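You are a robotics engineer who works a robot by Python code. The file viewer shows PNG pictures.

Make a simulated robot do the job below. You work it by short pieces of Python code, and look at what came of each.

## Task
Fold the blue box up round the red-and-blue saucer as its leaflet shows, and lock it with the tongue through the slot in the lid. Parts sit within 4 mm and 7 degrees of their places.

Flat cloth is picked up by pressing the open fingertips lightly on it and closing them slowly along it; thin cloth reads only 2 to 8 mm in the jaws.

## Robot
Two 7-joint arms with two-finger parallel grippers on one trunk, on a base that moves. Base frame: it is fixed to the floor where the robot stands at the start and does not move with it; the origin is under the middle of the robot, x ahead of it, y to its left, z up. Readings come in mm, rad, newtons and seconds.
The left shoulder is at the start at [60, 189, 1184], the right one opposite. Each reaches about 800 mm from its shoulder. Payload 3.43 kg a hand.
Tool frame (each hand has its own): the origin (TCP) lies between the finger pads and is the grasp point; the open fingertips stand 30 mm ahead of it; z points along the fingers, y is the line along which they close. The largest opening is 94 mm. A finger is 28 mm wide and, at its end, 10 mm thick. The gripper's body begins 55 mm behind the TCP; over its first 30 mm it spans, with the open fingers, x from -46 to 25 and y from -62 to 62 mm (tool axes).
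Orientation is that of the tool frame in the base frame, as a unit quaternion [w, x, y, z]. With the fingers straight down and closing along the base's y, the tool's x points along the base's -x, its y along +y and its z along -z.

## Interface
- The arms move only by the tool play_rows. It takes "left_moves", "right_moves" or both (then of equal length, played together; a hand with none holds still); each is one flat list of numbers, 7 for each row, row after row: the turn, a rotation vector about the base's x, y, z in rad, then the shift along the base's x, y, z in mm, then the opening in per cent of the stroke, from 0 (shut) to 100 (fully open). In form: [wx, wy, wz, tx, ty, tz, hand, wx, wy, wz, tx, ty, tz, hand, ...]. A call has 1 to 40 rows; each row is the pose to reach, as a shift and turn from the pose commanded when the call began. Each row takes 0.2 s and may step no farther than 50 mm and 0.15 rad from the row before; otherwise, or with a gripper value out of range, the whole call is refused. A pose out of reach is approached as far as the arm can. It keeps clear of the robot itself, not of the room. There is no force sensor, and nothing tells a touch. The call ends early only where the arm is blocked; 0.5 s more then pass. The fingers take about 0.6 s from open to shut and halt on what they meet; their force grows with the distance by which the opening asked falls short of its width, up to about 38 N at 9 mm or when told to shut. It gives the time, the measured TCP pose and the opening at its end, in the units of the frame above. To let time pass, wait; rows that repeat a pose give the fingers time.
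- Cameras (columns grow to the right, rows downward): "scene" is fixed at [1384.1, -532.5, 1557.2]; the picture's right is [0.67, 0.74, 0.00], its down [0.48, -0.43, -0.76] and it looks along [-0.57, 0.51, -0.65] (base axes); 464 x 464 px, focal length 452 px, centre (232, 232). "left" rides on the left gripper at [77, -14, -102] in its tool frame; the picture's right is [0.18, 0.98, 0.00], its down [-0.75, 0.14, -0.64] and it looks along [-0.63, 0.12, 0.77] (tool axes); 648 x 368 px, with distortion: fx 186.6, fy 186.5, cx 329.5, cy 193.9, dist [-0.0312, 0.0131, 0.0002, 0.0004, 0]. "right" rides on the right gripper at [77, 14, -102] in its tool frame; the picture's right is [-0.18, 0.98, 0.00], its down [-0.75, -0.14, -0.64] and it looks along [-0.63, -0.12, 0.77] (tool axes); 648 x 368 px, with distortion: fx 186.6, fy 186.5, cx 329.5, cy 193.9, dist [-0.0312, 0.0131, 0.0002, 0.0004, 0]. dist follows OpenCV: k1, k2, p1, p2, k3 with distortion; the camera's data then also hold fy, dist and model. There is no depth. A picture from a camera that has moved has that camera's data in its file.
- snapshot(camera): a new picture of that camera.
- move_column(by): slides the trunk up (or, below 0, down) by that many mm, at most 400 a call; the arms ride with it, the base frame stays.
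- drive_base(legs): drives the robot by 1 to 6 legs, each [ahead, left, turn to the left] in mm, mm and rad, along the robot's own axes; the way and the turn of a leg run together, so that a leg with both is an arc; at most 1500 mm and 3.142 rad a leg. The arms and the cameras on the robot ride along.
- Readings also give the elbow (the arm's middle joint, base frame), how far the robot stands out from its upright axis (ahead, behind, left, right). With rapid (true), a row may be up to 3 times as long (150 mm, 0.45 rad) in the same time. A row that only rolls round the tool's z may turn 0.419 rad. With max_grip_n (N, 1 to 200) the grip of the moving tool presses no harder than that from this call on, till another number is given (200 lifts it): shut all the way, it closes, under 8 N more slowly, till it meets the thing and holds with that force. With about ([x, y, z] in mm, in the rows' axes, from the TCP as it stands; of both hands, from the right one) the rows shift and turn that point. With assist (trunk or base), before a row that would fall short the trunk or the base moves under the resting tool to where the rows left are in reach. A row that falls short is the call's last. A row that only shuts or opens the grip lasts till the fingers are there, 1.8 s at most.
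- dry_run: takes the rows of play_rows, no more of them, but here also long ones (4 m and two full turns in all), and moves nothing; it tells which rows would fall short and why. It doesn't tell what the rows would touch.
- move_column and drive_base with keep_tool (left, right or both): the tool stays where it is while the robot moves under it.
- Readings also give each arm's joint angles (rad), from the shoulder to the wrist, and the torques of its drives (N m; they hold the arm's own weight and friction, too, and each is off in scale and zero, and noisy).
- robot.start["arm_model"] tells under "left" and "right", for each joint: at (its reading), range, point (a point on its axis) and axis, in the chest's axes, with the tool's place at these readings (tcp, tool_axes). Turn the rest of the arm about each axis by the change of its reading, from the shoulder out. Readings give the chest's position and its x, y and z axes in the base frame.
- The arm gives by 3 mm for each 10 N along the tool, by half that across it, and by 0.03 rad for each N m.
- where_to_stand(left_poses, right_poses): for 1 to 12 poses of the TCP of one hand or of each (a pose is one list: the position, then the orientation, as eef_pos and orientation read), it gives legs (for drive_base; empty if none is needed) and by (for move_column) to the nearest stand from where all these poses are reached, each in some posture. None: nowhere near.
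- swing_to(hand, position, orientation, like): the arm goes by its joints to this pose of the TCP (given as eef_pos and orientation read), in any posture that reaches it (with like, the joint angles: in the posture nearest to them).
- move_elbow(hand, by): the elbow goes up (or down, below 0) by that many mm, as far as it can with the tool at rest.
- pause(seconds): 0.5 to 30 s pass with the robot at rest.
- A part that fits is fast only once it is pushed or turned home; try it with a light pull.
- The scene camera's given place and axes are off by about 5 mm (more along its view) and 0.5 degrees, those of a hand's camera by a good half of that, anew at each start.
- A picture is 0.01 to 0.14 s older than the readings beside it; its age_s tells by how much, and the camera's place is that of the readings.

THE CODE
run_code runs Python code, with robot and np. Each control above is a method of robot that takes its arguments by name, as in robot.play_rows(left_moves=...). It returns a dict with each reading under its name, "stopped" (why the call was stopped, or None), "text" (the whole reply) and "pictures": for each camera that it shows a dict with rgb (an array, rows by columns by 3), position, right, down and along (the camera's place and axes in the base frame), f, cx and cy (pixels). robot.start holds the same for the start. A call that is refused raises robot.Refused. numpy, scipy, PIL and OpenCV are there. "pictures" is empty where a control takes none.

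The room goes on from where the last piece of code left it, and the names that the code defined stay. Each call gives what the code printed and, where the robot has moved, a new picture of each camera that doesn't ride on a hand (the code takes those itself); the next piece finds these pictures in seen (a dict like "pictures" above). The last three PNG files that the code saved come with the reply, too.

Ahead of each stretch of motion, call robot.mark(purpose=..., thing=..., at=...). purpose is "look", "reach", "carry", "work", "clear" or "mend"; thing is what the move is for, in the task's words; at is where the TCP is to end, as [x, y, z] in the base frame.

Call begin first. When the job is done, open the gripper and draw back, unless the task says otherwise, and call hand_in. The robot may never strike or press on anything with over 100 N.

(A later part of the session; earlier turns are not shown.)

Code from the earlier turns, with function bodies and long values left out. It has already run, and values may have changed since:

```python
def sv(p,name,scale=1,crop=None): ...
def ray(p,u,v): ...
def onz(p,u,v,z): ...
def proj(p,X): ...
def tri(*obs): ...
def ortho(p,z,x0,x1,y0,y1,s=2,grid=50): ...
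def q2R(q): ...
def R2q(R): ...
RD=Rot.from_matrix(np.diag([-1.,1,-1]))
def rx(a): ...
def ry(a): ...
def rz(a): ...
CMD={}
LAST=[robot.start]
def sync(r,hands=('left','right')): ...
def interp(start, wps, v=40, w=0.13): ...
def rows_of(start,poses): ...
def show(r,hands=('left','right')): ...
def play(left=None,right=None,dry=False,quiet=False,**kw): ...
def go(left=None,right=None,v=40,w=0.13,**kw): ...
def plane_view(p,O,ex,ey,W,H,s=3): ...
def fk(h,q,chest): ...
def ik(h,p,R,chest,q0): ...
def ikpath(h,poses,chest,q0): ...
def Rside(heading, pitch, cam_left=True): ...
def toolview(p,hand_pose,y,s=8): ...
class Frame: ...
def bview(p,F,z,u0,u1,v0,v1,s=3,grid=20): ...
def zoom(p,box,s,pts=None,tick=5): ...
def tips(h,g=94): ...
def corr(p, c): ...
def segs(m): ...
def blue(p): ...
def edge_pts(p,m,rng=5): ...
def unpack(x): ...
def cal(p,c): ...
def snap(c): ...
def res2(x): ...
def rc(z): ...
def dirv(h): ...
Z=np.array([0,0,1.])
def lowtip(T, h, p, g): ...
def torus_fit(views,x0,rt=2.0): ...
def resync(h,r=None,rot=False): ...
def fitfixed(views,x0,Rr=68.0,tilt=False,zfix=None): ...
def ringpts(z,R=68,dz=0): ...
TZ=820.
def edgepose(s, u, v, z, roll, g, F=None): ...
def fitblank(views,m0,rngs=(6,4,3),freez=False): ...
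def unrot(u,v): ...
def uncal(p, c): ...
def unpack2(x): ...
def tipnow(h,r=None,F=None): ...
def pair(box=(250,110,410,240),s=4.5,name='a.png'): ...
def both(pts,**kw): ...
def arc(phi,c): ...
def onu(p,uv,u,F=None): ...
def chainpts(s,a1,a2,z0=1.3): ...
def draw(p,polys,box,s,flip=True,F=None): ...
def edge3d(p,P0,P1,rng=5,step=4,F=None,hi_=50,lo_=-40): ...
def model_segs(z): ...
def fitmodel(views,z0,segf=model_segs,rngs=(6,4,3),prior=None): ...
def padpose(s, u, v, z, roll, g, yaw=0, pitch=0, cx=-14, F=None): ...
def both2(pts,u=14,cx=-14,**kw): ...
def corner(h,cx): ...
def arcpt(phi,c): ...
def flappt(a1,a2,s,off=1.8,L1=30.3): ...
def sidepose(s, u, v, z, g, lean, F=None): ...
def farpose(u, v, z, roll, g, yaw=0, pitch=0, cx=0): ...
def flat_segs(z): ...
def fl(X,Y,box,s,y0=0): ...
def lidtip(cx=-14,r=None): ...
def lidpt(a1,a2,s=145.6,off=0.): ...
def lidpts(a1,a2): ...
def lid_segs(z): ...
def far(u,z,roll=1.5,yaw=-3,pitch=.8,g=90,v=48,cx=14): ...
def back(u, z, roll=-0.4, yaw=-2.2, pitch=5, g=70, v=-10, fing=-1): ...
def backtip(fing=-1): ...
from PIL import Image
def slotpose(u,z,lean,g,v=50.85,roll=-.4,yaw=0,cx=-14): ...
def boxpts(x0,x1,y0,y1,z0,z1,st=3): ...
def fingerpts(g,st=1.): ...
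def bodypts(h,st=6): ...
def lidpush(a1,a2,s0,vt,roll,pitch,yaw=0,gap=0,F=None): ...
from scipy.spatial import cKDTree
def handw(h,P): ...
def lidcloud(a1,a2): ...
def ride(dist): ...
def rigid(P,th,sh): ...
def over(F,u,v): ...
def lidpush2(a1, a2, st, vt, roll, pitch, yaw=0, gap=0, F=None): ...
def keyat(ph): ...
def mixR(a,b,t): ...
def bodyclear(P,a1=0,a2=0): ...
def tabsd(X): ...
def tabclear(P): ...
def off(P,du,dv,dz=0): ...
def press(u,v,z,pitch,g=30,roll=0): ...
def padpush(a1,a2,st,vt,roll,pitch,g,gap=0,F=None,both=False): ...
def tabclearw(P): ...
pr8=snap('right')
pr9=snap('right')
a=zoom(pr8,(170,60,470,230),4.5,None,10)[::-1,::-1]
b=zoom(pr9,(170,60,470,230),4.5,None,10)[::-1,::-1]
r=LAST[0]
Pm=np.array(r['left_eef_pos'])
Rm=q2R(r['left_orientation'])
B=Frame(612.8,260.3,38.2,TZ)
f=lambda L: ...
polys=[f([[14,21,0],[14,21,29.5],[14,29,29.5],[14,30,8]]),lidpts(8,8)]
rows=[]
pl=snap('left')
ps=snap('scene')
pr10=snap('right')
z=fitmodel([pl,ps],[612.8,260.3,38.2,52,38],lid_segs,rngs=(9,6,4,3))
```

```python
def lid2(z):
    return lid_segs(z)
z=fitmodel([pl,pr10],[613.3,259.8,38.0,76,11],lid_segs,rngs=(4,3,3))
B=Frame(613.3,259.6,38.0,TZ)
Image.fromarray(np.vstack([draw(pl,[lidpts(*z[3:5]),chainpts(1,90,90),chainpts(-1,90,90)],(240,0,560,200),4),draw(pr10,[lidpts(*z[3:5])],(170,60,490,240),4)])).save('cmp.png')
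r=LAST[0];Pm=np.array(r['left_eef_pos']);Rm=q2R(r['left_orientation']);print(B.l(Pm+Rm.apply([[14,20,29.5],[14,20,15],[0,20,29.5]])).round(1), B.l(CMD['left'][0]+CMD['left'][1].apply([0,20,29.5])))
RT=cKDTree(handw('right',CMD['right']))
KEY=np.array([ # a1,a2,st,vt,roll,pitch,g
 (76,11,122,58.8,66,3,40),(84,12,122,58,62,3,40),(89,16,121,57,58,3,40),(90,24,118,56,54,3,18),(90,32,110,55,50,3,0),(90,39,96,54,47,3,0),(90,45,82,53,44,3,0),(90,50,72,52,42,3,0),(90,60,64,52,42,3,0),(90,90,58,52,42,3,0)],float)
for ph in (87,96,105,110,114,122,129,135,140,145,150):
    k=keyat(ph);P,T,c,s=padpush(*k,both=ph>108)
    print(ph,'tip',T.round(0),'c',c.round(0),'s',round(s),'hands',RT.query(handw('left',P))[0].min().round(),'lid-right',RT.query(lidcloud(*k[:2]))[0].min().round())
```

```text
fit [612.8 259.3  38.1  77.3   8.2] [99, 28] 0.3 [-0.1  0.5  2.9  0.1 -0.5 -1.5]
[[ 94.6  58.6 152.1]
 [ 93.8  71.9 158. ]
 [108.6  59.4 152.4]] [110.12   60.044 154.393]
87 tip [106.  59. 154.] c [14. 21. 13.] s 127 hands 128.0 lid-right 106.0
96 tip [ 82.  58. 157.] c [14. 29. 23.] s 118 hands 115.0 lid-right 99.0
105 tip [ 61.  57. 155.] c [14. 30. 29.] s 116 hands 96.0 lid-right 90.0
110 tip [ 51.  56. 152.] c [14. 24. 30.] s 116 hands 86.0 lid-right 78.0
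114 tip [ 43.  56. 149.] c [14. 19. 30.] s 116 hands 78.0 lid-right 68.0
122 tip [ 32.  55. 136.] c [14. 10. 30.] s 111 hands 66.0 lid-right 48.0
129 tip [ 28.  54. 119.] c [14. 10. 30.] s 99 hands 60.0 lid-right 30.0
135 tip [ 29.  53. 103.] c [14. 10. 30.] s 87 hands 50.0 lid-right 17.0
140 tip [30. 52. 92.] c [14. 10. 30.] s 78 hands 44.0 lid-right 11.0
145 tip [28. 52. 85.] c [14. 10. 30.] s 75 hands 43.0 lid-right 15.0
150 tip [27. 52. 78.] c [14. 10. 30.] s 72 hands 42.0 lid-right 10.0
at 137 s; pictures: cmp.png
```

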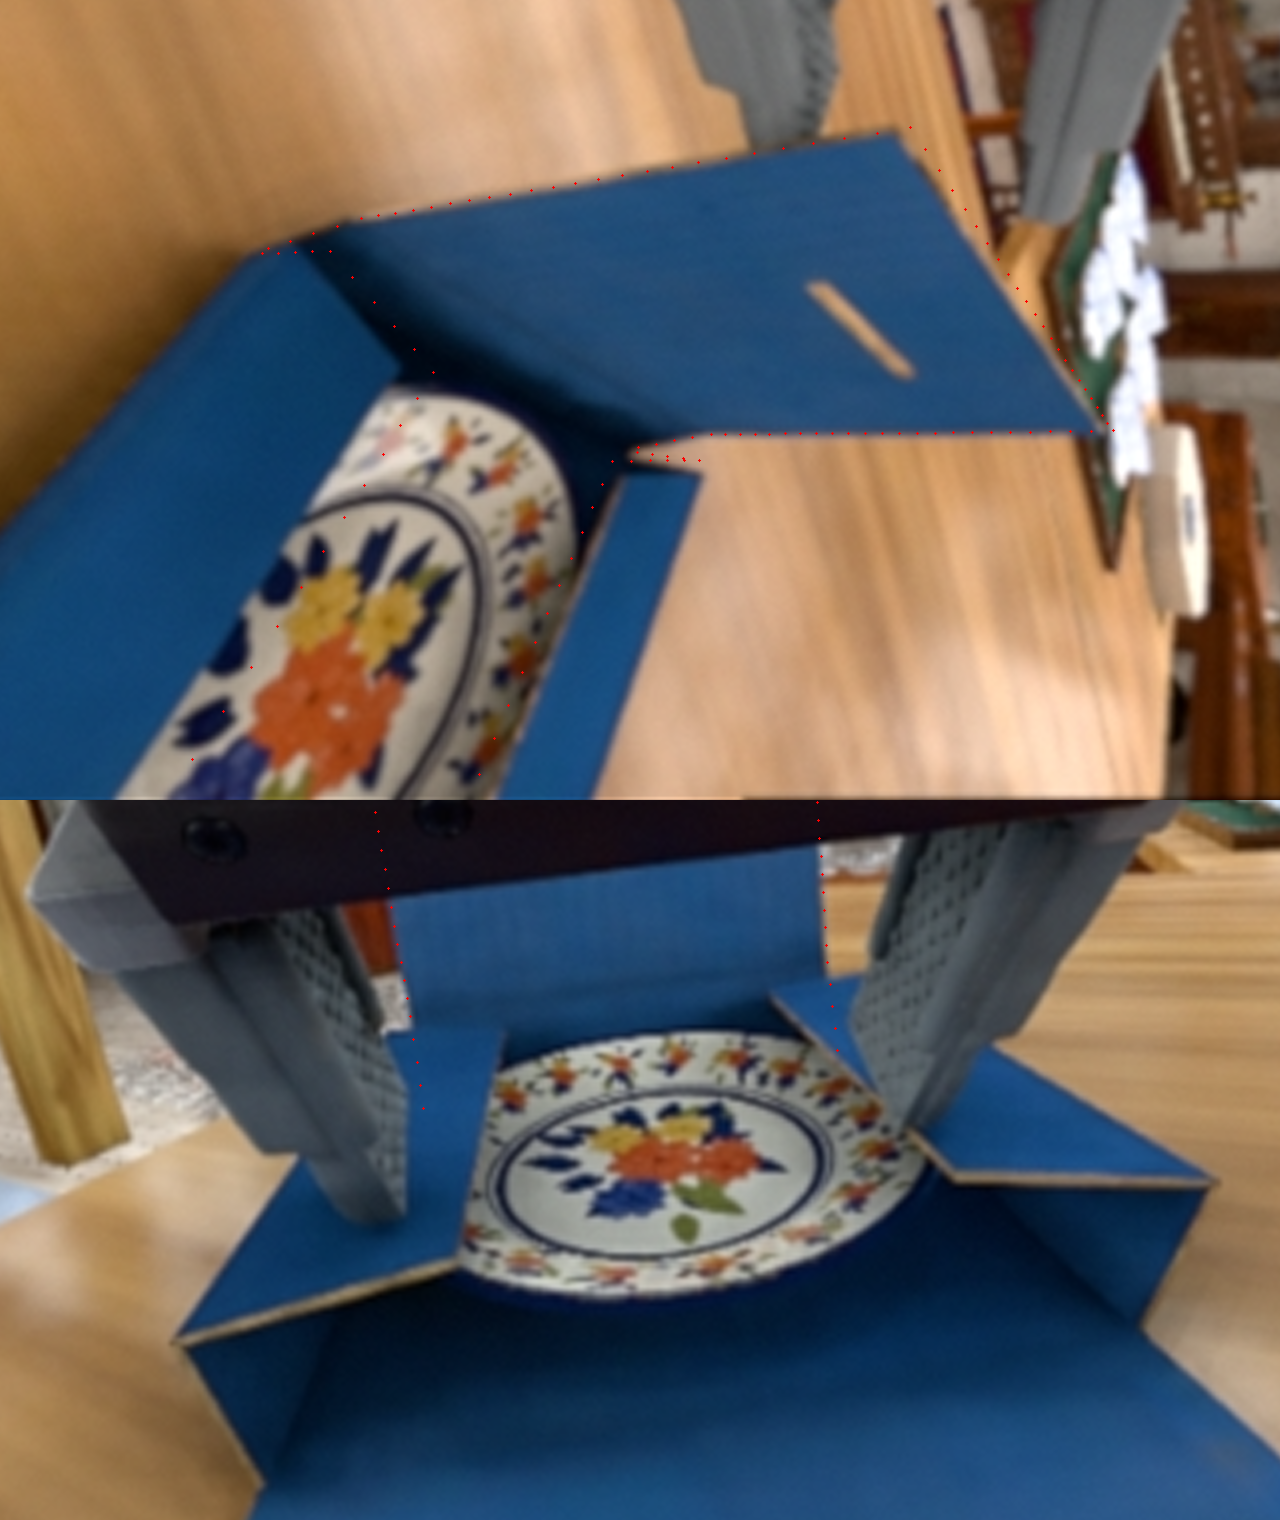

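```python
KEY=np.array([ # a1,a2,st,vt,roll,pitch,g
 (66,22,123,58.8,66,3,40),(76,22,122,58,62,3,40),(85,23,121,57,58,3,38),(89,28,117,56,54,3,14),(90,34,108,55,50,3,0),(90,40,95,54,47,3,0),(90,45,83,53,44,3,0),(90,50,73,52,42,3,0),(90,60,64,52,42,3,0),(90,90,58,52,42,3,0)],float)
rows=[padpush(*keyat(ph),both=ph>108)[0] for ph in (94,101,108,113,117,121,125,129,133,137,140)]
print([round(np.linalg.norm(a[0]-b[0])) for a,b in zip([CMD['left']]+rows,rows)])
robot.mark(purpose='work',thing='lid of the blue box',at=list(rows[-1][0].round()))
play(rows)
print(LAST[0]['left_joint torques'])
pl=snap('left');ps=snap('scene');pr11=snap('right')
z=fitmodel([pl,ps],[613.3,259.6,38.0,90,50],lid_segs,rngs=(6,4,3))
Image.fromarray(draw(ps,[lidpts(*z[3:5])],(170,70,340,220),8,flip=False)).save('sc.png')
Image.fromarray(np.vstack([pr11['rgb'][::-1,::-1],pl['rgb'][::-1,::-1]])).resize((1296,1472),Image.LANCZOS).save('cmp.png')
```

```text
[18, 18, 18, 14, 11, 11, 11, 10, 10, 9, 6]
left pos [590.9 335.3 934.5] err [-0.1  2.1 -0.2] rot err [ 0.1 -0.1 -0.3] w 0.0 q [ 1.21  0.5   0.49  2.04 -1.88 -0.76  1.66]
t 140.5 stopped None
[0.73, -13.12, -4.1, -1.41, 0.07, -0.51, 0.03]
fit [609.7 262.6  38.   92.7  45.3] [73, 55] 0.36 [ 0.4  0.  -0.5 -0.4 -0.   2.3]
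at 141 s; pictures: scene, sc.png, cmp.png
```

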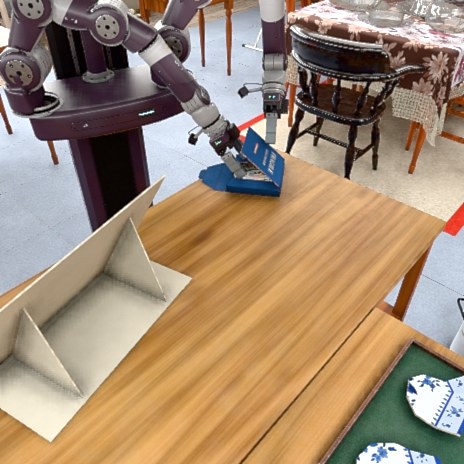

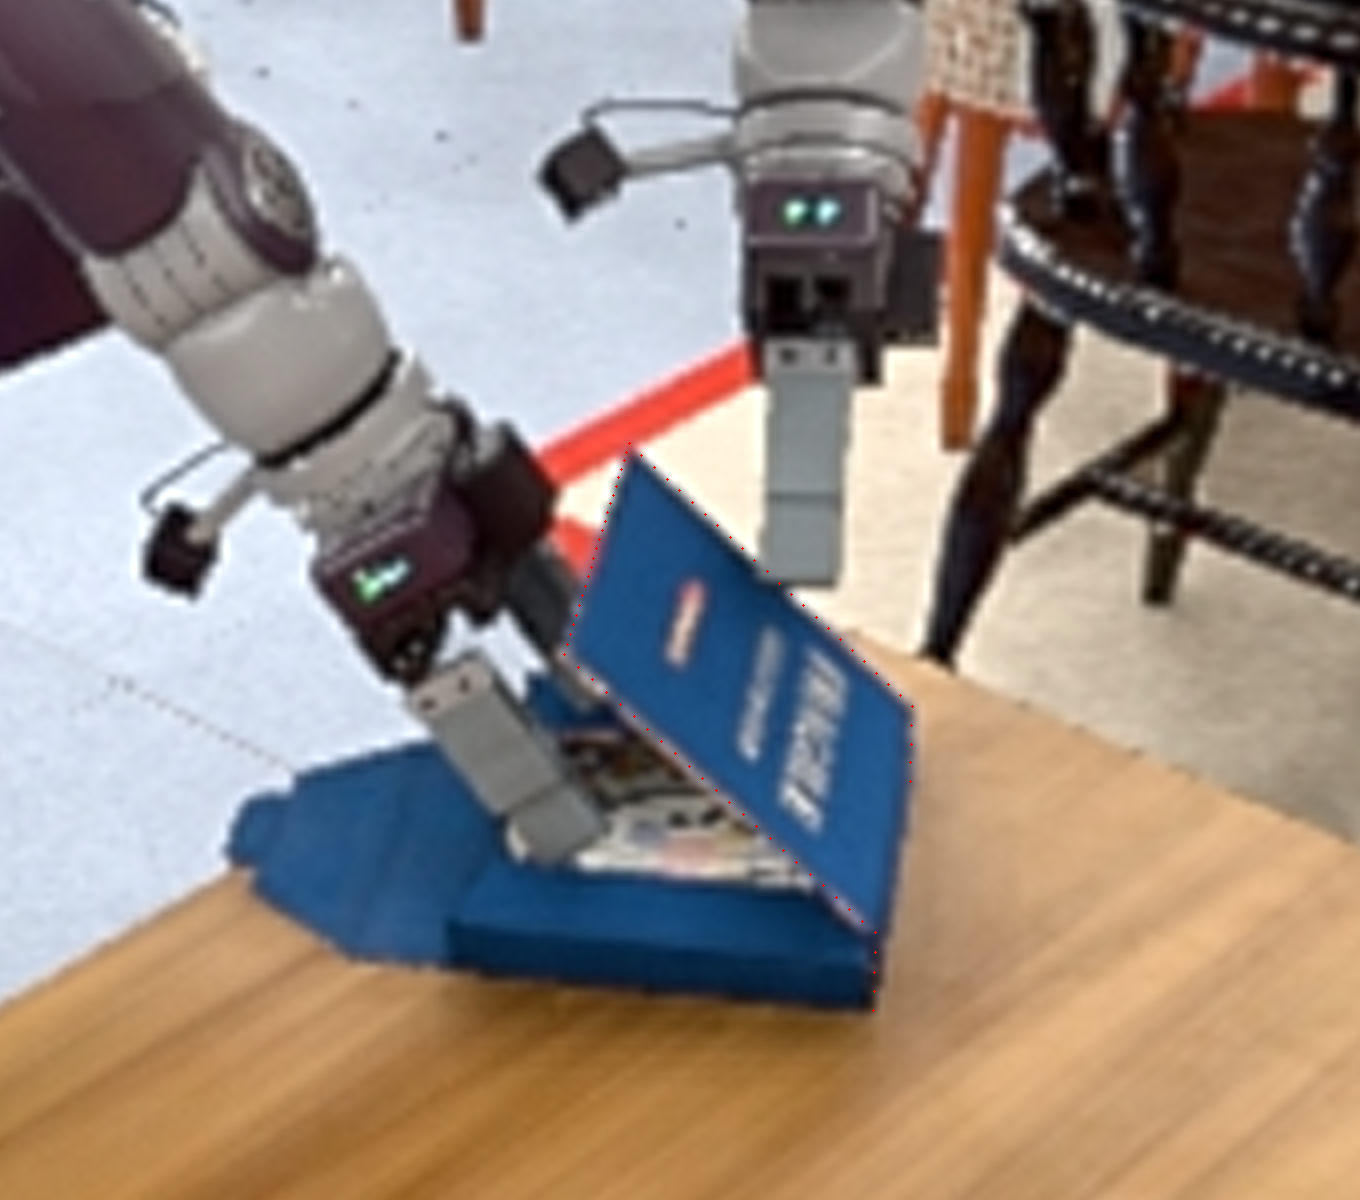

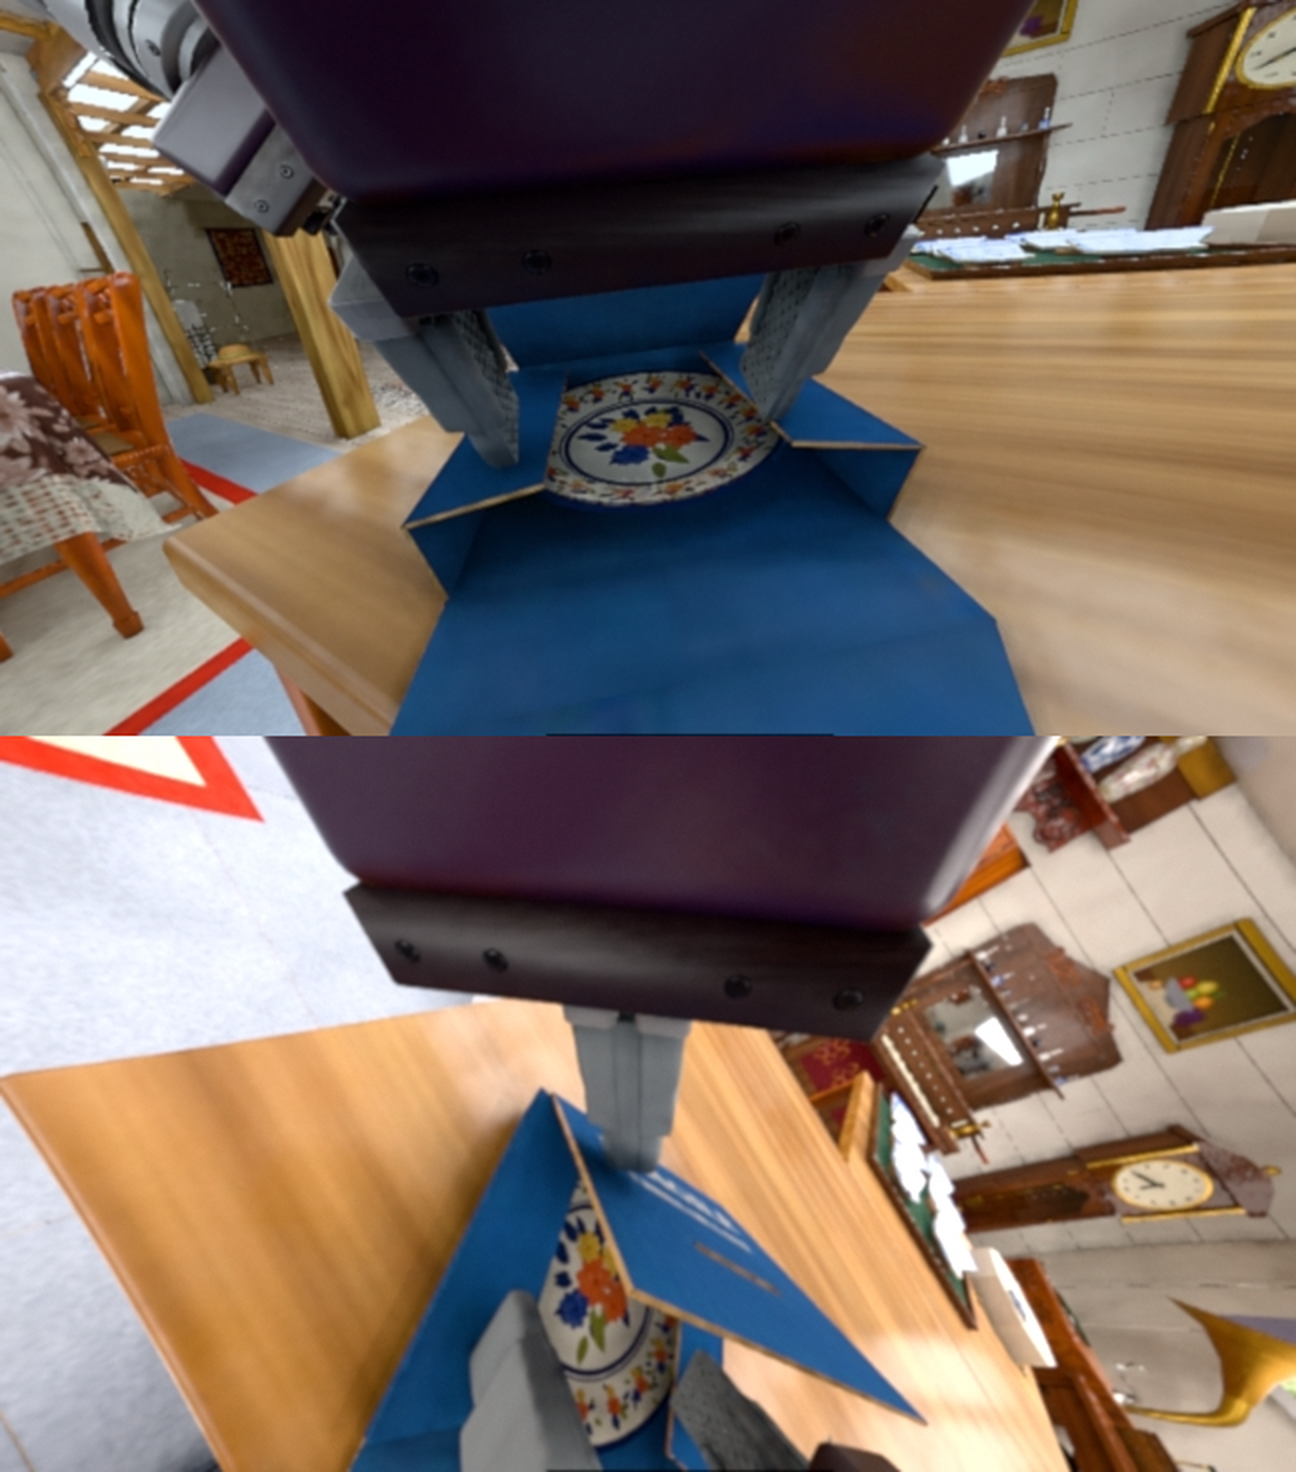

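```python
B=Frame(613.3,259.6,38.0,TZ)
def brake(u,v,z,al,g,side=-1,fing='up',yaw=0,F=None):
    # right hand, closing in the u-z plane, pitched al forward; (u,v,z) is the pad's tip edge of the upper/lower finger; side=-1: camera on the right
    F=F or B;R=F.R*rz(yaw)*ry(-al)*rz(-90*side)*RD
    c=(F.R*rz(yaw)).apply([np.cos(np.radians(al)),0,np.sin(np.radians(al))])
    return (F.w(u,v,z)-R.apply([0,0,29.5])-c*(g/2 if fing=='up' else -g/2),R,g)
for side in (-1,1):
    P=brake(-152,20,1.3,60,11,side);print('camera',B.l(P[0]+P[1].apply([77,14,-102])).round())
    for al in (10,35,50,60,70):
        P=brake(-152,20,1.3,al,11,side)
        w0=(CMD['right'][0]-B.R.apply([70,0,-20]),CMD['right'][1],60)
        print(side,al,end=': ');d=play(None,interp(CMD['right'],[w0,P],v=60,w=.25),dry=True)
for uv in ((-154.5,0),(-154.5,6),(-154.5,20),(-154.5,40),(-130,55),(-169.6,0)): print(uv,over(B,*uv))
```

```text
camera [-276.  -57.   50.]
-1 10: right hand would fall short: row 2, 3, 4, 6, 7, 8, 9 (row 2: the arm would meet the robot's body; short by 25.0 mm and 0.0 rad; the last pose is in reach with the trunk moved by -250.0 mm; with assist the robot looks for a place from which the rows are in reach)
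-1 35: right hand would fall short: row 2, 3, 4, 5, 6, 7, 8, 9 (row 2: the arm would meet the robot's body; short by 25.0 mm and 0.0 rad; the last pose is in reach with the trunk moved by -250.0 mm; with assist the robot looks for a place from which the rows are in reach)
-1 50: right hand would fall short: row 2, 3, 4, 5, 6, 7, 8, 9 (row 2: the arm would meet the robot's body; short by 25.0 mm and 0.0 rad; the last pose is in reach with the trunk moved by 50.0 mm; with assist the robot looks for a place from which the rows are in reach)
-1 60: right hand would fall short: row 2, 3, 4, 5, 6, 7, 8, 9 (row 2: the arm would meet the robot's body; short by 25.0 mm and 0.0 rad; the last pose is in reach with the trunk moved by -300.0 mm; with assist the robot looks for a place from which the rows are in reach)
-1 70: right hand would fall short: row 2, 3, 4, 5, 6, 7, 8, 9 (row 2: the arm would meet the robot's body; short by 25.0 mm and 0.0 rad; the last pose is in reach with the trunk moved by -400.0 mm; with assist the robot looks for a place from which the rows are in reach)
camera [-262.   97.   74.]
1 10: right hand would fall short: row 2, 3, 4, 5, 6, 7, 8, 9 (row 2: the arm would meet the robot's body; short by 25.0 mm and 0.0 rad; no clear posture reaches the last pose from here; it does with the base -71.0 mm ahead and 71.0 to the left; it does with the tool turned by [-0.157, 0.209, 0.0] rad about the base axes; with assist the robot looks for a place from which the rows are in reach)
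1 35: right hand would fall short: row 2, 3, 4, 5, 6, 7, 8, 9 (row 2: the arm would meet the robot's body; short by 25.0 mm and 0.0 rad; the last pose is in reach with the trunk moved by -450.0 mm; with assist the robot looks for a place from which the rows are in reach)
1 50: right hand would fall short: row 2, 3, 4, 5, 6, 7, 8, 9 (row 2: the arm would meet the robot's body; short by 25.0 mm and 0.0 rad; the last pose is in reach with the trunk moved by 50.0 mm; with assist the robot looks for a place from which the rows are in reach)
1 60: right hand would fall short: row 2, 3, 4, 5, 6, 7, 8, 9 (row 2: the arm would meet the robot's body; short by 25.0 mm and 0.0 rad; the last pose is in reach with the trunk moved by -400.0 mm; with assist the robot looks for a place from which the rows are in reach)
1 70: right hand would fall short: row 2, 3, 4, 5, 6, 7, 8, 9 (row 2: the arm would meet the robot's body; short by 25.0 mm and 0.0 rad; the last pose is in reach with the trunk moved by -400.0 mm; with assist the robot looks for a place from which the rows are in reach)
(-154.5, 0) (np.float64(-255.3), np.float64(2.0))
(-154.5, 6) (np.float64(-250.2), np.float64(5.2))
(-154.5, 20) (np.float64(-238.4), np.float64(12.5))
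(-154.5, 40) (np.float64(-221.4), np.float64(23.0))
(-130, 55) (np.float64(-195.7), np.float64(10.0))
(-169.6, 0) (np.float64(-263.3), np.float64(14.9))
at 141 s; pictures: scene
```

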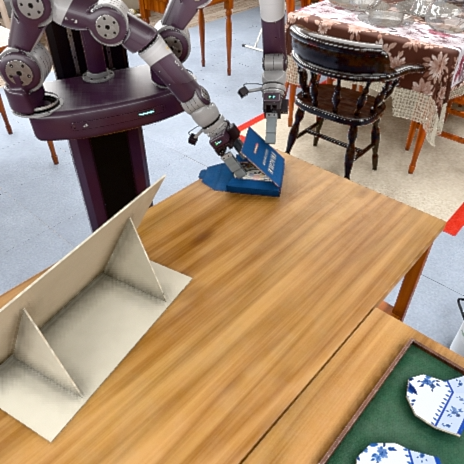

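```python
def pq(P): return list(map(float,P[0]))+list(map(float,R2q(P[1])))
Lp=[padpush(*keyat(ph),both=True)[0] for ph in (150,180)]
Rp=[brake(-152,20,1.3,60,11),brake(-152,20,1.3,5,7),brake(-150,30,-10,60,0),brake(-90,25,60,50,0),brake(-45,10,37,30,36)]
w=robot.where_to_stand(left_poses=[pq(P) for P in Lp],right_poses=[pq(P) for P in Rp]);print(w['text'][:600])
r=LAST[0];ql=np.array(r['left_joint angles']);qr=np.array(r['right_joint angles'])
def wrist(h,q,c):
    pts=fk(h,q,c)[2];return rz(-c[3]).apply(pts[5]-c[:3]).round(),rz(-c[3]).apply(pts[3]-c[:3]).round()
ch=tuple(r['chest position'])+(np.degrees(-0.273),)
print('now',wrist('right',qr,ch),wrist('left',ql,ch))
for c in ((60,60,1154,-15.6),(60,60,1154,0),(50,80,1154,10),(30,40,1154,5),(60,120,1154,0)):
    print(c)
    q=qr
    for P in [CMD['right']]+Rp:
        q,e=ik('right',P[0],P[1],c,q);print('   R',q.round(2),round(e,1),*wrist('right',q,c))
    q=ql
    for P in Lp:
        q,e=ik('left',P[0],P[1],c,q);print('   L',q.round(2),round(e,1),*wrist('left',q,c))
```

```text
legs: [[-150.0, 75.0, 0.0]]
by: 0.0
now (array([ 219.,  186., -102.]), array([145.,  14.,  97.])) (array([161., 461., -67.]), array([138., 402., 198.]))
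(60, 60, 1154, -15.6)
   R [-0.88  1.07  0.28  1.06 -2.74 -0.13  2.67] 0.0 [ 380.  203. -102.] [250.  44.  77.]
   R [-1.02  0.52  1.64  0.6  -2.84  0.66  1.38] 24.1 [ 229.   87. -217.] [159. -26.  21.]
   R [-0.87  1.25 -0.21  1.52 -2.84 -0.46  1.24] 28.1 [ 368.  181. -104.] [254.  45. 102.]
   R [-1.03  0.57  1.64  0.54 -2.84  0.65  1.38] 20.5 [ 227.   94. -224.] [157. -24.  12.]
   R [-0.95  0.42  1.64  0.28 -2.84  0.07  1.28] 2.7 [ 297.  142. -122.] [169. -36.  40.]
   R [-0.9   1.27 -0.2   1.43 -2.84 -0.11  1.24] 3.5 [ 367.  200. -104.] [250.  52.  92.]
   L [ 0.83  0.75  0.34  1.71 -1.78 -0.74  2.03] 0.0 [320. 477. -82.] [236. 384. 161.]
   L [ 0.83  0.81  0.4   1.67 -1.69 -0.72  1.91] 0.0 [ 314.  469. -118.] [244. 392. 134.]
(60, 60, 1154, 0)
   R [-0.66  0.81  0.61  1.12 -1.49 -0.02  1.46] 0.0 [ 421.   93. -102.] [277. -19. 101.]
   R [-0.83  0.43  1.64  0.88 -2.84  0.85  1.46] 17.8 [ 246.   14. -219.] [186. -50.  39.]
   R [-0.67  1.16 -0.21  1.75 -2.84 -0.32  1.29] 20.9 [ 405.   84. -103.] [290.  -6. 127.]
   R [-0.84  0.47  1.64  0.82 -2.84  0.84  1.46] 14.2 [ 246.   21. -226.] [185. -47.  31.]
   R [-0.75  0.22  1.64  0.67 -2.84  0.26  1.34] 2.7 [ 324.   56. -123.] [188. -69.  78.]
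   R [-0.69  0.96  0.25  1.43 -2.55  0.02  1.  ] 0.1 [ 407.   98. -103.] [282.  -5. 117.]
   L [ 0.45  0.83  0.28  1.6  -1.79 -0.72  2.18] 0.0 [436. 373. -82.] [305. 309. 149.]
   L [ 0.45  0.89  0.33  1.57 -1.69 -0.7   2.06] 0.0 [ 429.  367. -118.] [314. 312. 124.]
(50, 80, 1154, 10)
   R [-0.46  0.54  1.04  0.96 -1.48 -0.04  1.42] 0.0 [ 437.   -3. -102.] [274. -83. 101.]
   R [-0.65  0.36  1.64  1.06 -2.84  0.94  1.48] 23.3 [ 252.  -42. -215.] [206. -77.  52.]
   R [-0.48  1.11 -0.21  1.92 -2.84 -0.22  1.27] 14.2 [ 420.   -2. -102.] [314. -57. 143.]
   R [-0.67  0.4   1.64  1.01 -2.84  0.94  1.49] 19.4 [ 252.  -36. -223.] [206. -72.  44.]
   R [-0.57  0.09  1.64  0.91 -2.84  0.37  1.34] 9.9 [ 333.  -13. -121.] [ 198. -100.  100.]
   R [-0.49  0.58  0.91  1.13 -2.84 -0.    1.27] 0.0 [ 424.    4. -103.] [277. -73. 113.]
   L [ 0.18  0.91  0.22  1.49 -1.82 -0.7   2.33] 0.0 [501. 270. -82.] [338. 240. 135.]
   L [ 0.18  0.97  0.27  1.46 -1.72 -0.68  2.21] 0.0 [ 492.  266. -118.] [346. 240. 111.]
(30, 40, 1154, 5)
   R [-0.58  1.01  0.25  1.28 -1.54 -0.02  1.52] 0.0 [ 459.   73. -102.] [306. -27. 100.]
   R [-0.73  0.46  1.64  0.77 -2.84  0.78  1.44] 16.2 [ 279.    9. -219.] [200. -62.  32.]
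   R [-0.58  1.2  -0.21  1.66 -2.84 -0.37  1.3 ] 24.3 [ 442.   62. -103.] [309. -25. 118.]
   R [-0.75  0.51  1.64  0.71 -2.84  0.76  1.44] 12.7 [ 280.   15. -226.] [199. -59.  24.]
   R [-0.65  0.3   1.62  0.55 -2.84  0.2   1.33] 0.0 [ 360.   42. -123.] [204. -77.  66.]
   R [-0.6   1.21 -0.2   1.59 -2.84 -0.01  1.29] 3.1 [ 446.   76. -104.] [307. -19. 111.]
   L [ 0.35  0.97  0.18  1.4  -1.94 -0.76  2.4 ] 0.0 [499. 351. -82.] [331. 289. 124.]
   L [ 0.35  1.02  0.22  1.39 -1.86 -0.73  2.29] 0.0 [ 491.  346. -118.] [338. 290. 101.]
(60, 120, 1154, 0)
   R [-0.55  0.56  1.    0.98 -1.54 -0.09  1.42] 0.0 [ 421.   33. -102.] [266. -62. 102.]
   R [-0.75  0.36  1.64  1.06 -2.84  0.94  1.44] 36.4 [ 236.  -23. -215.] [194. -62.  52.]
   R [-0.57  1.11 -0.21  1.91 -2.84 -0.23  1.19] 13.2 [ 402.   32. -102.] [301. -33. 143.]
   R [-0.77  0.4   1.64  1.01 -2.84  0.94  1.45] 32.5 [ 236.  -17. -223.] [193. -58.  44.]
   R [-0.67  0.09  1.64  0.9  -2.84  0.34  1.3 ] 20.0 [ 316.   16. -118.] [188. -86. 100.]
   R [-0.58  0.45  1.24  0.78 -2.84 -0.15  1.2 ] 0.0 [ 407.   38. -103.] [245. -68.  89.]
   L [ 0.32  0.76  0.33  1.67 -1.6  -0.66  2.09] 0.0 [436. 313. -82.] [312. 272. 157.]
   L [ 0.31  0.82  0.4   1.63 -1.48 -0.66  1.96] 0.0 [ 429.  307. -118.] [322. 273. 131.]
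at 141 s; pictures: scene
```

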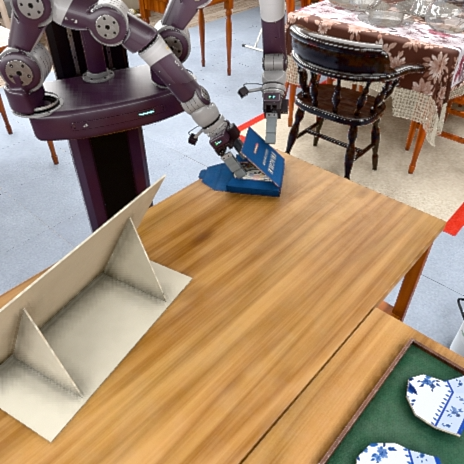

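```python
for c in ((93,147,1154,-15.6),(60,100,1154,-15.6),(60,90,1154,0),(40,60,1154,0)):
    print(c)
    for P in [CMD['right']]+Rp:
        q,e=ik('right',P[0],P[1],c,np.array([-.7,.6,.3,1.7,0,-.3,-1.2]));print('   R',q.round(2),round(e,1),*wrist('right',q,c))
    q=ql
    for P in Lp:
        q,e=ik('left',P[0],P[1],c,q);print('   L',q.round(2),round(e,1),*wrist('left',q,c))
```

```text
(93, 147, 1154, -15.6)
   R [-0.76  1.02  0.04  1.66 -0.6  -0.21  0.42] 0.0 [ 372.  110. -102.] [269.  12. 130.]
   R [-0.72  0.88  0.79  1.72 -0.19 -1.29 -1.62] 0.0 [ 242.  -28. -220.] [267.  -6.  50.]
   R [-0.81  0.89  0.27  1.57  0.03  0.33 -1.73] 0.0 [350. 119. -99.] [252.  16. 133.]
   R [-0.76  0.91  0.78  1.69 -0.15 -1.29 -1.61] 0.0 [ 237.  -18. -227.] [260.   4.  44.]
   R [-0.79  0.71  0.53  1.79 -0.16 -0.76 -1.55] 0.0 [ 291.   46. -123.] [244.  -1. 141.]
   R [-0.79  0.95  0.16  1.63 -0.56 -0.14 -1.15] 0.0 [ 357.  111. -103.] [260.  14. 133.]
   L [ 0.66  0.56  0.52  1.89 -1.4  -0.69  1.76] 0.0 [311. 384. -82.] [249. 336. 179.]
   L [ 0.65  0.63  0.6   1.83 -1.29 -0.71  1.63] 0.0 [ 306.  376. -118.] [261. 342. 149.]
(60, 100, 1154, -15.6)
   R [-0.82  0.91  0.53  1.02  0.81  0.12 -0.93] 0.0 [ 391.  164. -102.] [255.  20.  85.]
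   R [-0.82  0.95  0.66  1.63 -0.11 -1.14 -1.58] 0.0 [ 262.   26. -220.] [255.  19.  52.]
   R [-0.86  1.04  0.17  1.34  0.01  0.51 -1.66] 0.0 [369. 173. -99.] [252.  36. 105.]
   R [-0.85  0.98  0.65  1.6  -0.08 -1.13 -1.58] 0.0 [ 256.   36. -227.] [249.  28.  46.]
   R [-0.86  0.82  0.43  1.63 -0.11 -0.6  -1.53] 0.0 [ 310.  100. -123.] [240.  20. 128.]
   R [-0.84  1.21 -0.17  1.54 -2.24 -0.06  0.59] 0.1 [ 376.  165. -103.] [261.  36. 107.]
   L [ 0.74  0.69  0.39  1.77 -1.64 -0.7   1.96] 0.0 [331. 438. -82.] [248. 363. 167.]
   L [ 0.74  0.76  0.46  1.72 -1.53 -0.7   1.83] 0.0 [ 325.  430. -118.] [258. 370. 140.]
(60, 90, 1154, 0)
   R [-0.61  1.01  0.09  1.59 -0.34 -0.16  0.26] 0.0 [ 421.   63. -102.] [298. -22. 126.]
   R [-0.66  0.9   0.76  1.71 -0.01 -1.27 -1.57] 0.0 [ 259.  -35. -220.] [280. -19.  51.]
   R [-0.66  0.91  0.25  1.53  0.    0.37 -1.58] 0.0 [402.  77. -99.] [284. -15. 128.]
   R [-0.69  0.93  0.74  1.68  0.03 -1.26 -1.56] 0.0 [ 257.  -24. -227.] [275.  -9.  45.]
   R [-0.67  0.73  0.5   1.76  0.01 -0.72 -1.57] 0.0 [ 325.   23. -123.] [267. -23. 139.]
   R [-0.64  0.9   0.29  1.5  -0.19 -0.08 -1.41] 0.0 [ 407.   68. -103.] [288. -20. 126.]
   L [ 0.39  0.79  0.31  1.64 -1.69 -0.69  2.13] 0.0 [436. 343. -82.] [308. 291. 154.]
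   L [ 0.38  0.85  0.37  1.6  -1.59 -0.68  2.  ] 0.0 [ 429.  337. -118.] [319. 293. 128.]
(40, 60, 1154, 0)
   R [-0.64  0.88  0.54  1.08  0.7   0.06 -0.76] 0.0 [ 441.   93. -102.] [287. -20.  92.]
   R [-0.7   0.94  0.67  1.65  0.03 -1.17 -1.57] 0.0 [ 279.   -5. -220.] [278.  -6.  52.]
   R [-0.68  1.01  0.19  1.38 -0.    0.48 -1.55] 0.0 [422. 107. -99.] [287.  -3. 110.]
   R [-0.73  0.97  0.66  1.62  0.06 -1.16 -1.56] 0.0 [ 277.    6. -227.] [273.   3.  46.]
   R [-0.7   0.8   0.43  1.66  0.05 -0.62 -1.59] 0.0 [ 345.   53. -123.] [269. -11. 130.]
   R [-0.66  0.99  0.24  1.35  0.03  0.04 -1.6 ] 0.0 [ 427.   98. -103.] [290.  -8. 108.]
   L [ 0.43  0.88  0.24  1.53 -1.83 -0.72  2.26] 0.0 [456. 373. -82.] [313. 306. 140.]
   L [ 0.43  0.93  0.29  1.5  -1.74 -0.7   2.14] 0.0 [ 449.  367. -118.] [321. 309. 116.]
at 141 s; pictures: none, as the robot has not moved
```

```python
V_=B.R.apply([0,1,0]);U_=B.R.apply([1,0,0])
pR,RR,gR=CMD['right']
rows=[padpush(*keyat(ph),both=True)[0] for ph in (143,146,148,148)]
Rr=[(pR+V_*d-Z*.5,RR,g) for d,g in ((1,91),(2,88),(3,86),(3,86))]
robot.mark(purpose='work',thing='lid of the blue box',at=list(rows[-1][0].round()))
play(rows,Rr)
pr12=snap('right');Image.fromarray(bview(pr12,B,32,-90,30,-90,100,s=6,grid=10)).save('flaps.png')
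x0,y0,h0=LAST[0]['robot x, y, heading']
# arc leg: constant velocity in the robot's own axes
dh=0-h0;tgt=rz(-np.degrees(h0)).apply([50-x0,80-y0,0])[:2]
M=np.array([[np.sin(dh),np.cos(dh)-1],[1-np.cos(dh),np.sin(dh)]])/dh
leg=np.linalg.solve(M,tgt);print(leg,dh)
robot.mark(purpose='reach',thing='room for the right arm at the tongue of the blue box',at=list(CMD['right'][0].round()))
r=robot.drive_base(legs=[[float(leg[0]),float(leg[1]),float(dh)]],keep_tool='both');LAST[0]=r
show(r);print(r['robot x, y, heading'],r['chest position'],r['text'][-200:])
pl=snap('left');ps=snap('scene');pr13=snap('right')
Image.fromarray(np.vstack([pr13['rgb'][::-1,::-1],pl['rgb'][::-1,::-1]])).resize((1296,1472),Image.LANCZOS).save('cmp.png')
Image.fromarray(zoom(ps,(170,70,340,220),8,None,0)).save('sc.png')
```

```text
left pos [588.2 332.1 922.9] err [-1.1  0.3 -0.3] rot err [ 0.1 -0.1 -0.3] w 0.0 q [ 1.21  0.52  0.52  2.02 -1.85 -0.75  1.62]
right pos [567.7 231.5 882.5] err [-0.8  0.7 -0.5] rot err [ 0.2 -0.5  0.3] w 85.4 q [-1.17  0.42  1.25  0.84 -1.36  0.12  1.52]
t 141.9 stopped None
[-172.087   22.535] 0.273
left pos [586.2 335.1 922.4] err [-3.1  3.3 -0.8] rot err [-0.1  0.   0.5] w 0.0 q [ 0.4   0.82  0.26  1.62 -1.75 -0.7   2.18]
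right pos [566.  236.1 882.3] err [-2.5  5.3 -0.7] rot err [ 0.3 -0.1  0.7] w 85.3 q [-0.62  0.76  0.69  1.09 -1.35 -0.04  1.29]
t 145.9 stopped None
[50.3, 73.1, 0.012] [51.3, 78.5, 1154.1] y, heading: [50.3, 73.1, 0.012]
stands out: [575.0, 256.0, 409.0, 279.0]
chest position: [51.3, 78.5, 1154.1]
chest axes: [[0.9999, 0.0115, -0.0017], [-0.0115, 0.9999, -0.0012], [0.0017, 0.0012, 1.0]]
at 146 s; pictures: scene, flaps.png, cmp.png, sc.png
```

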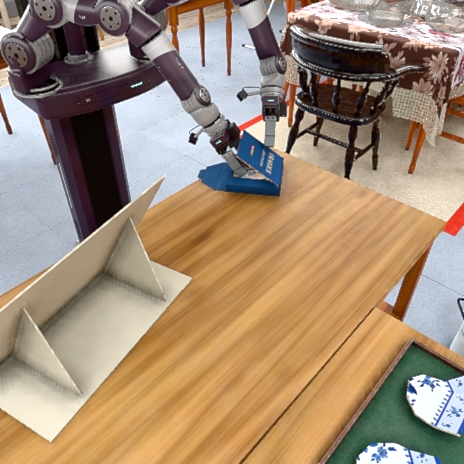

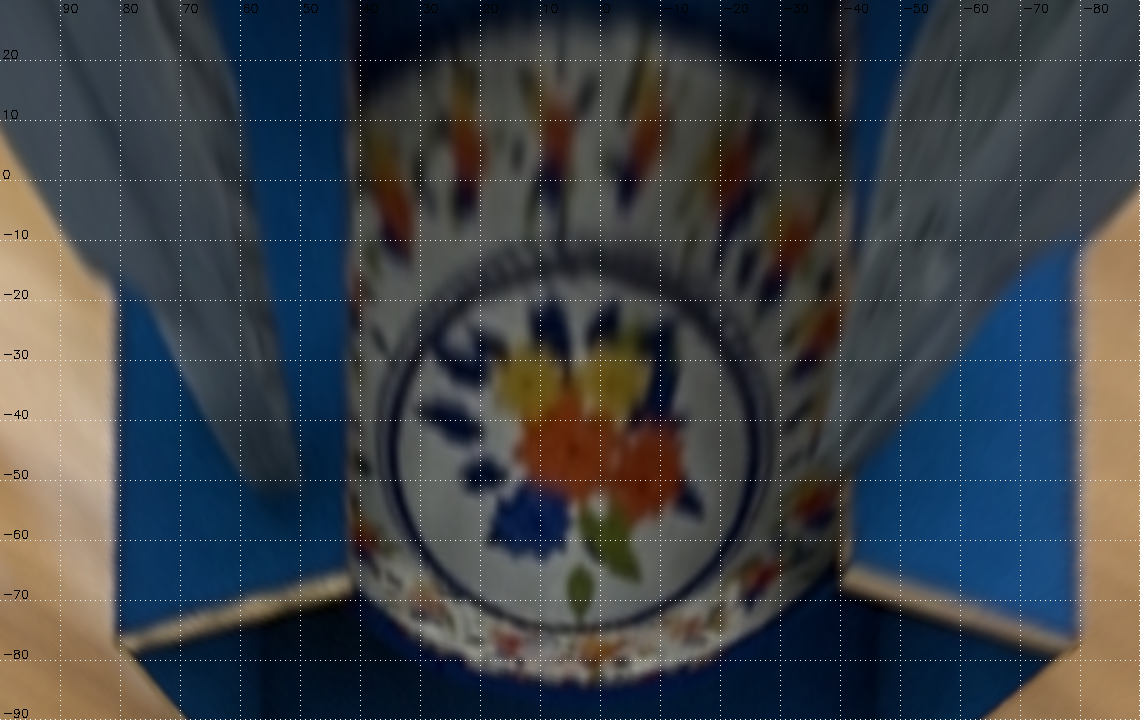

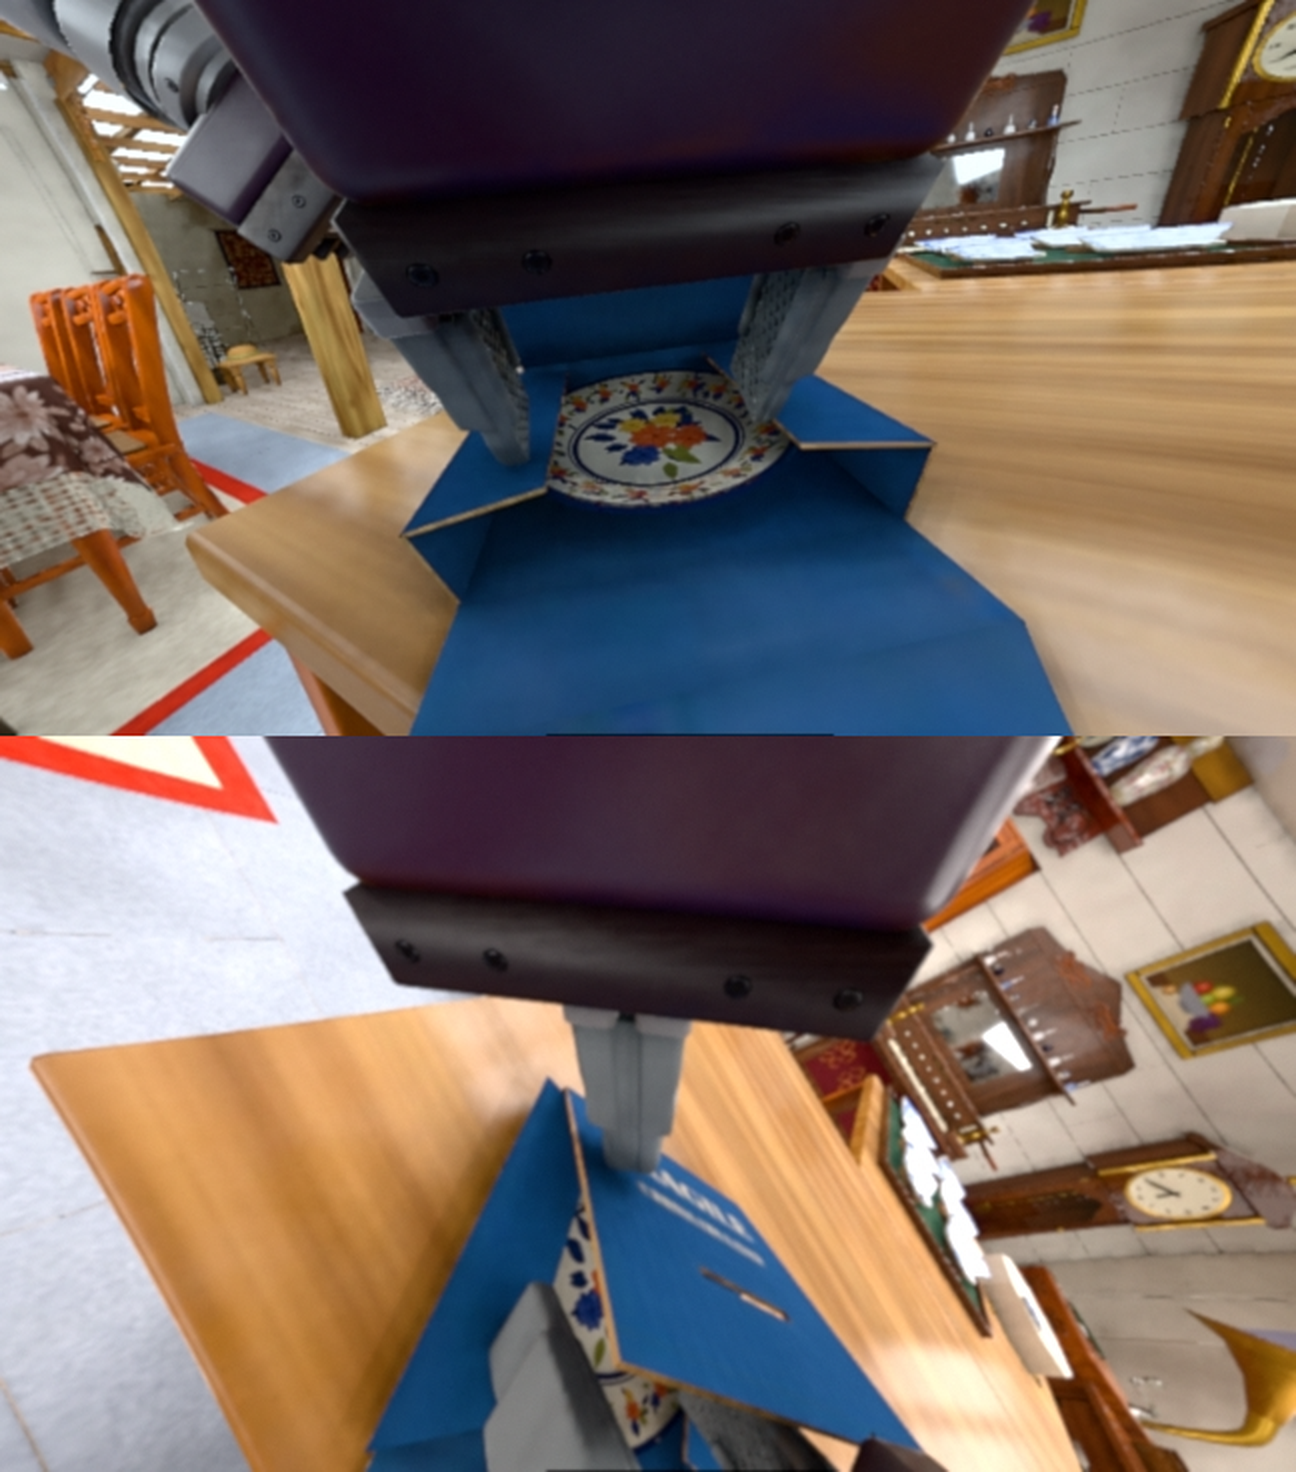

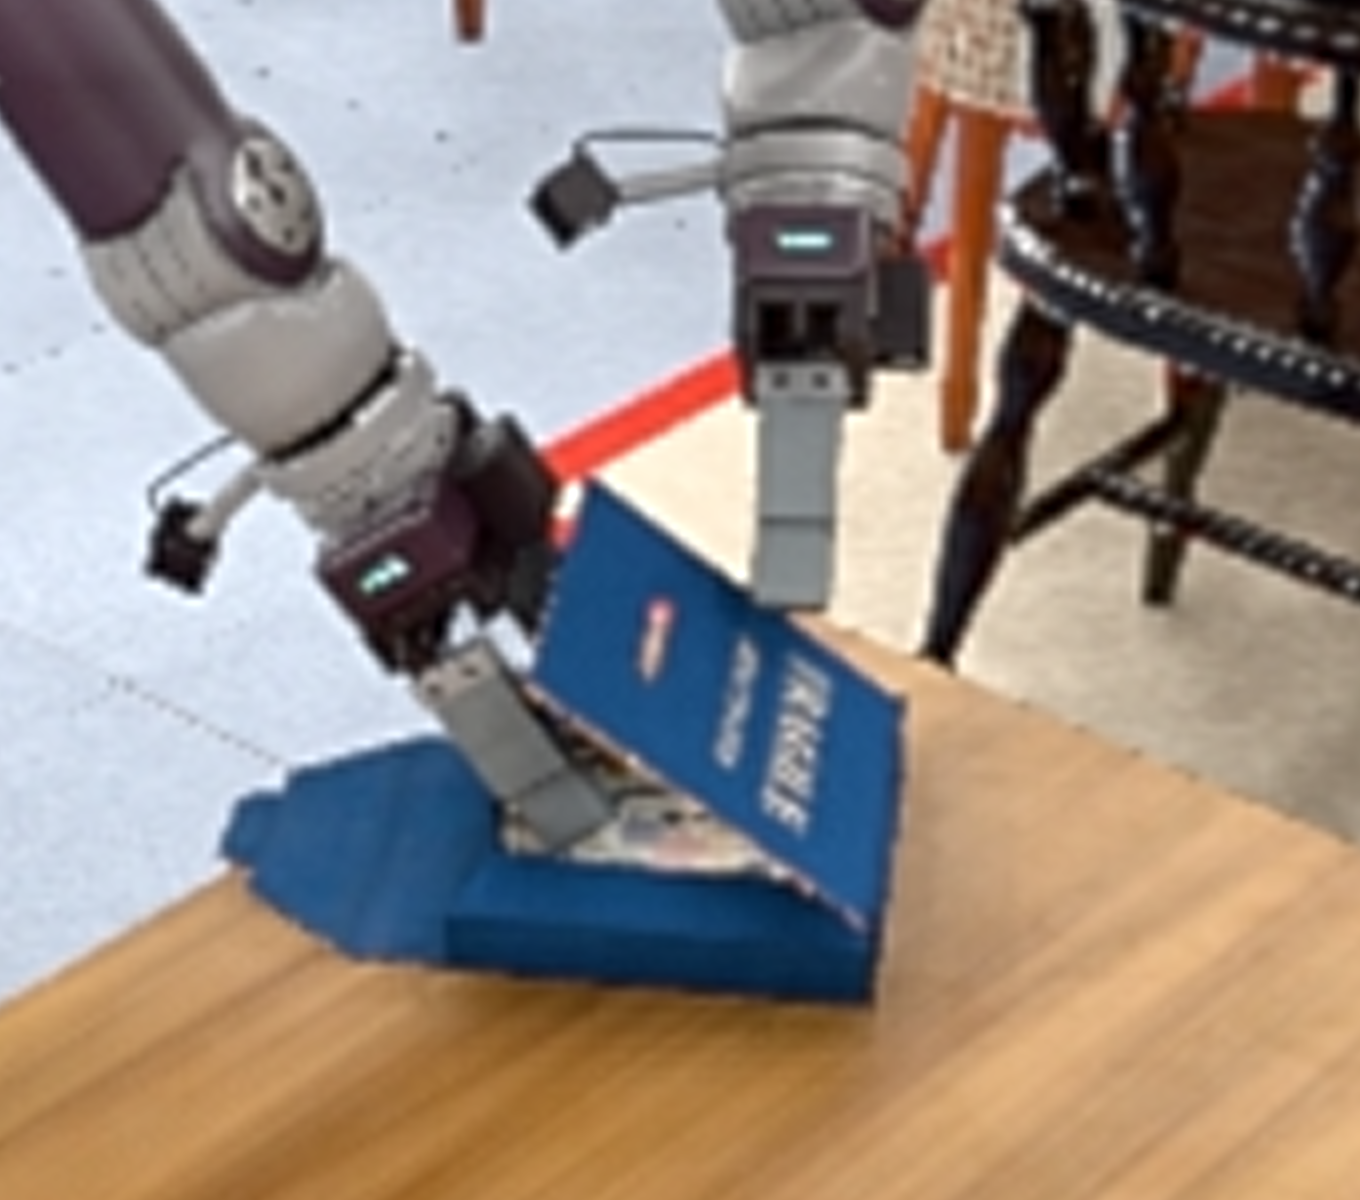

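```python
resync('left',rot=True);resync('right',rot=True)
z=fitmodel([pl,ps,pr13],[611.5,261,38.0,92,56],lid_segs,rngs=(6,4,3))
F=Frame(*z[:3],TZ)
front=[(-75,74.7,1.3),(-109.6,74.7,1.3),(-154.5,40,1.3),(-154.5,24,1.3),(-169.6,19.5,1.3),(-169.6,-19.5,1.3),(-154.5,-24,1.3),(-154.5,-40,1.3),(-109.6,-74.7,1.3),(-75,-74.7,1.3)]
pol=[lidpts(*z[3:5]),front,chainpts(1,90,90),chainpts(-1,90,90)]
Image.fromarray(draw(pr13,pol,(130,10,480,230),4,F=F)).save('a.png')
Image.fromarray(draw(pl,pol,(170,0,480,220),4.5,F=F)).save('b.png')
Image.fromarray(draw(ps,pol,(185,115,300,205),12,flip=False,F=F)).save('c.png')
```

```text
fit [610.5 260.1  38.6  97.8  46.8] [57, 45, 14] 0.28 [ 0.7 -0.   1.  -0.1 -0.6 -0.2 -0.4  0.7 -0.2]
at 146 s; pictures: a.png, b.png, c.png
```

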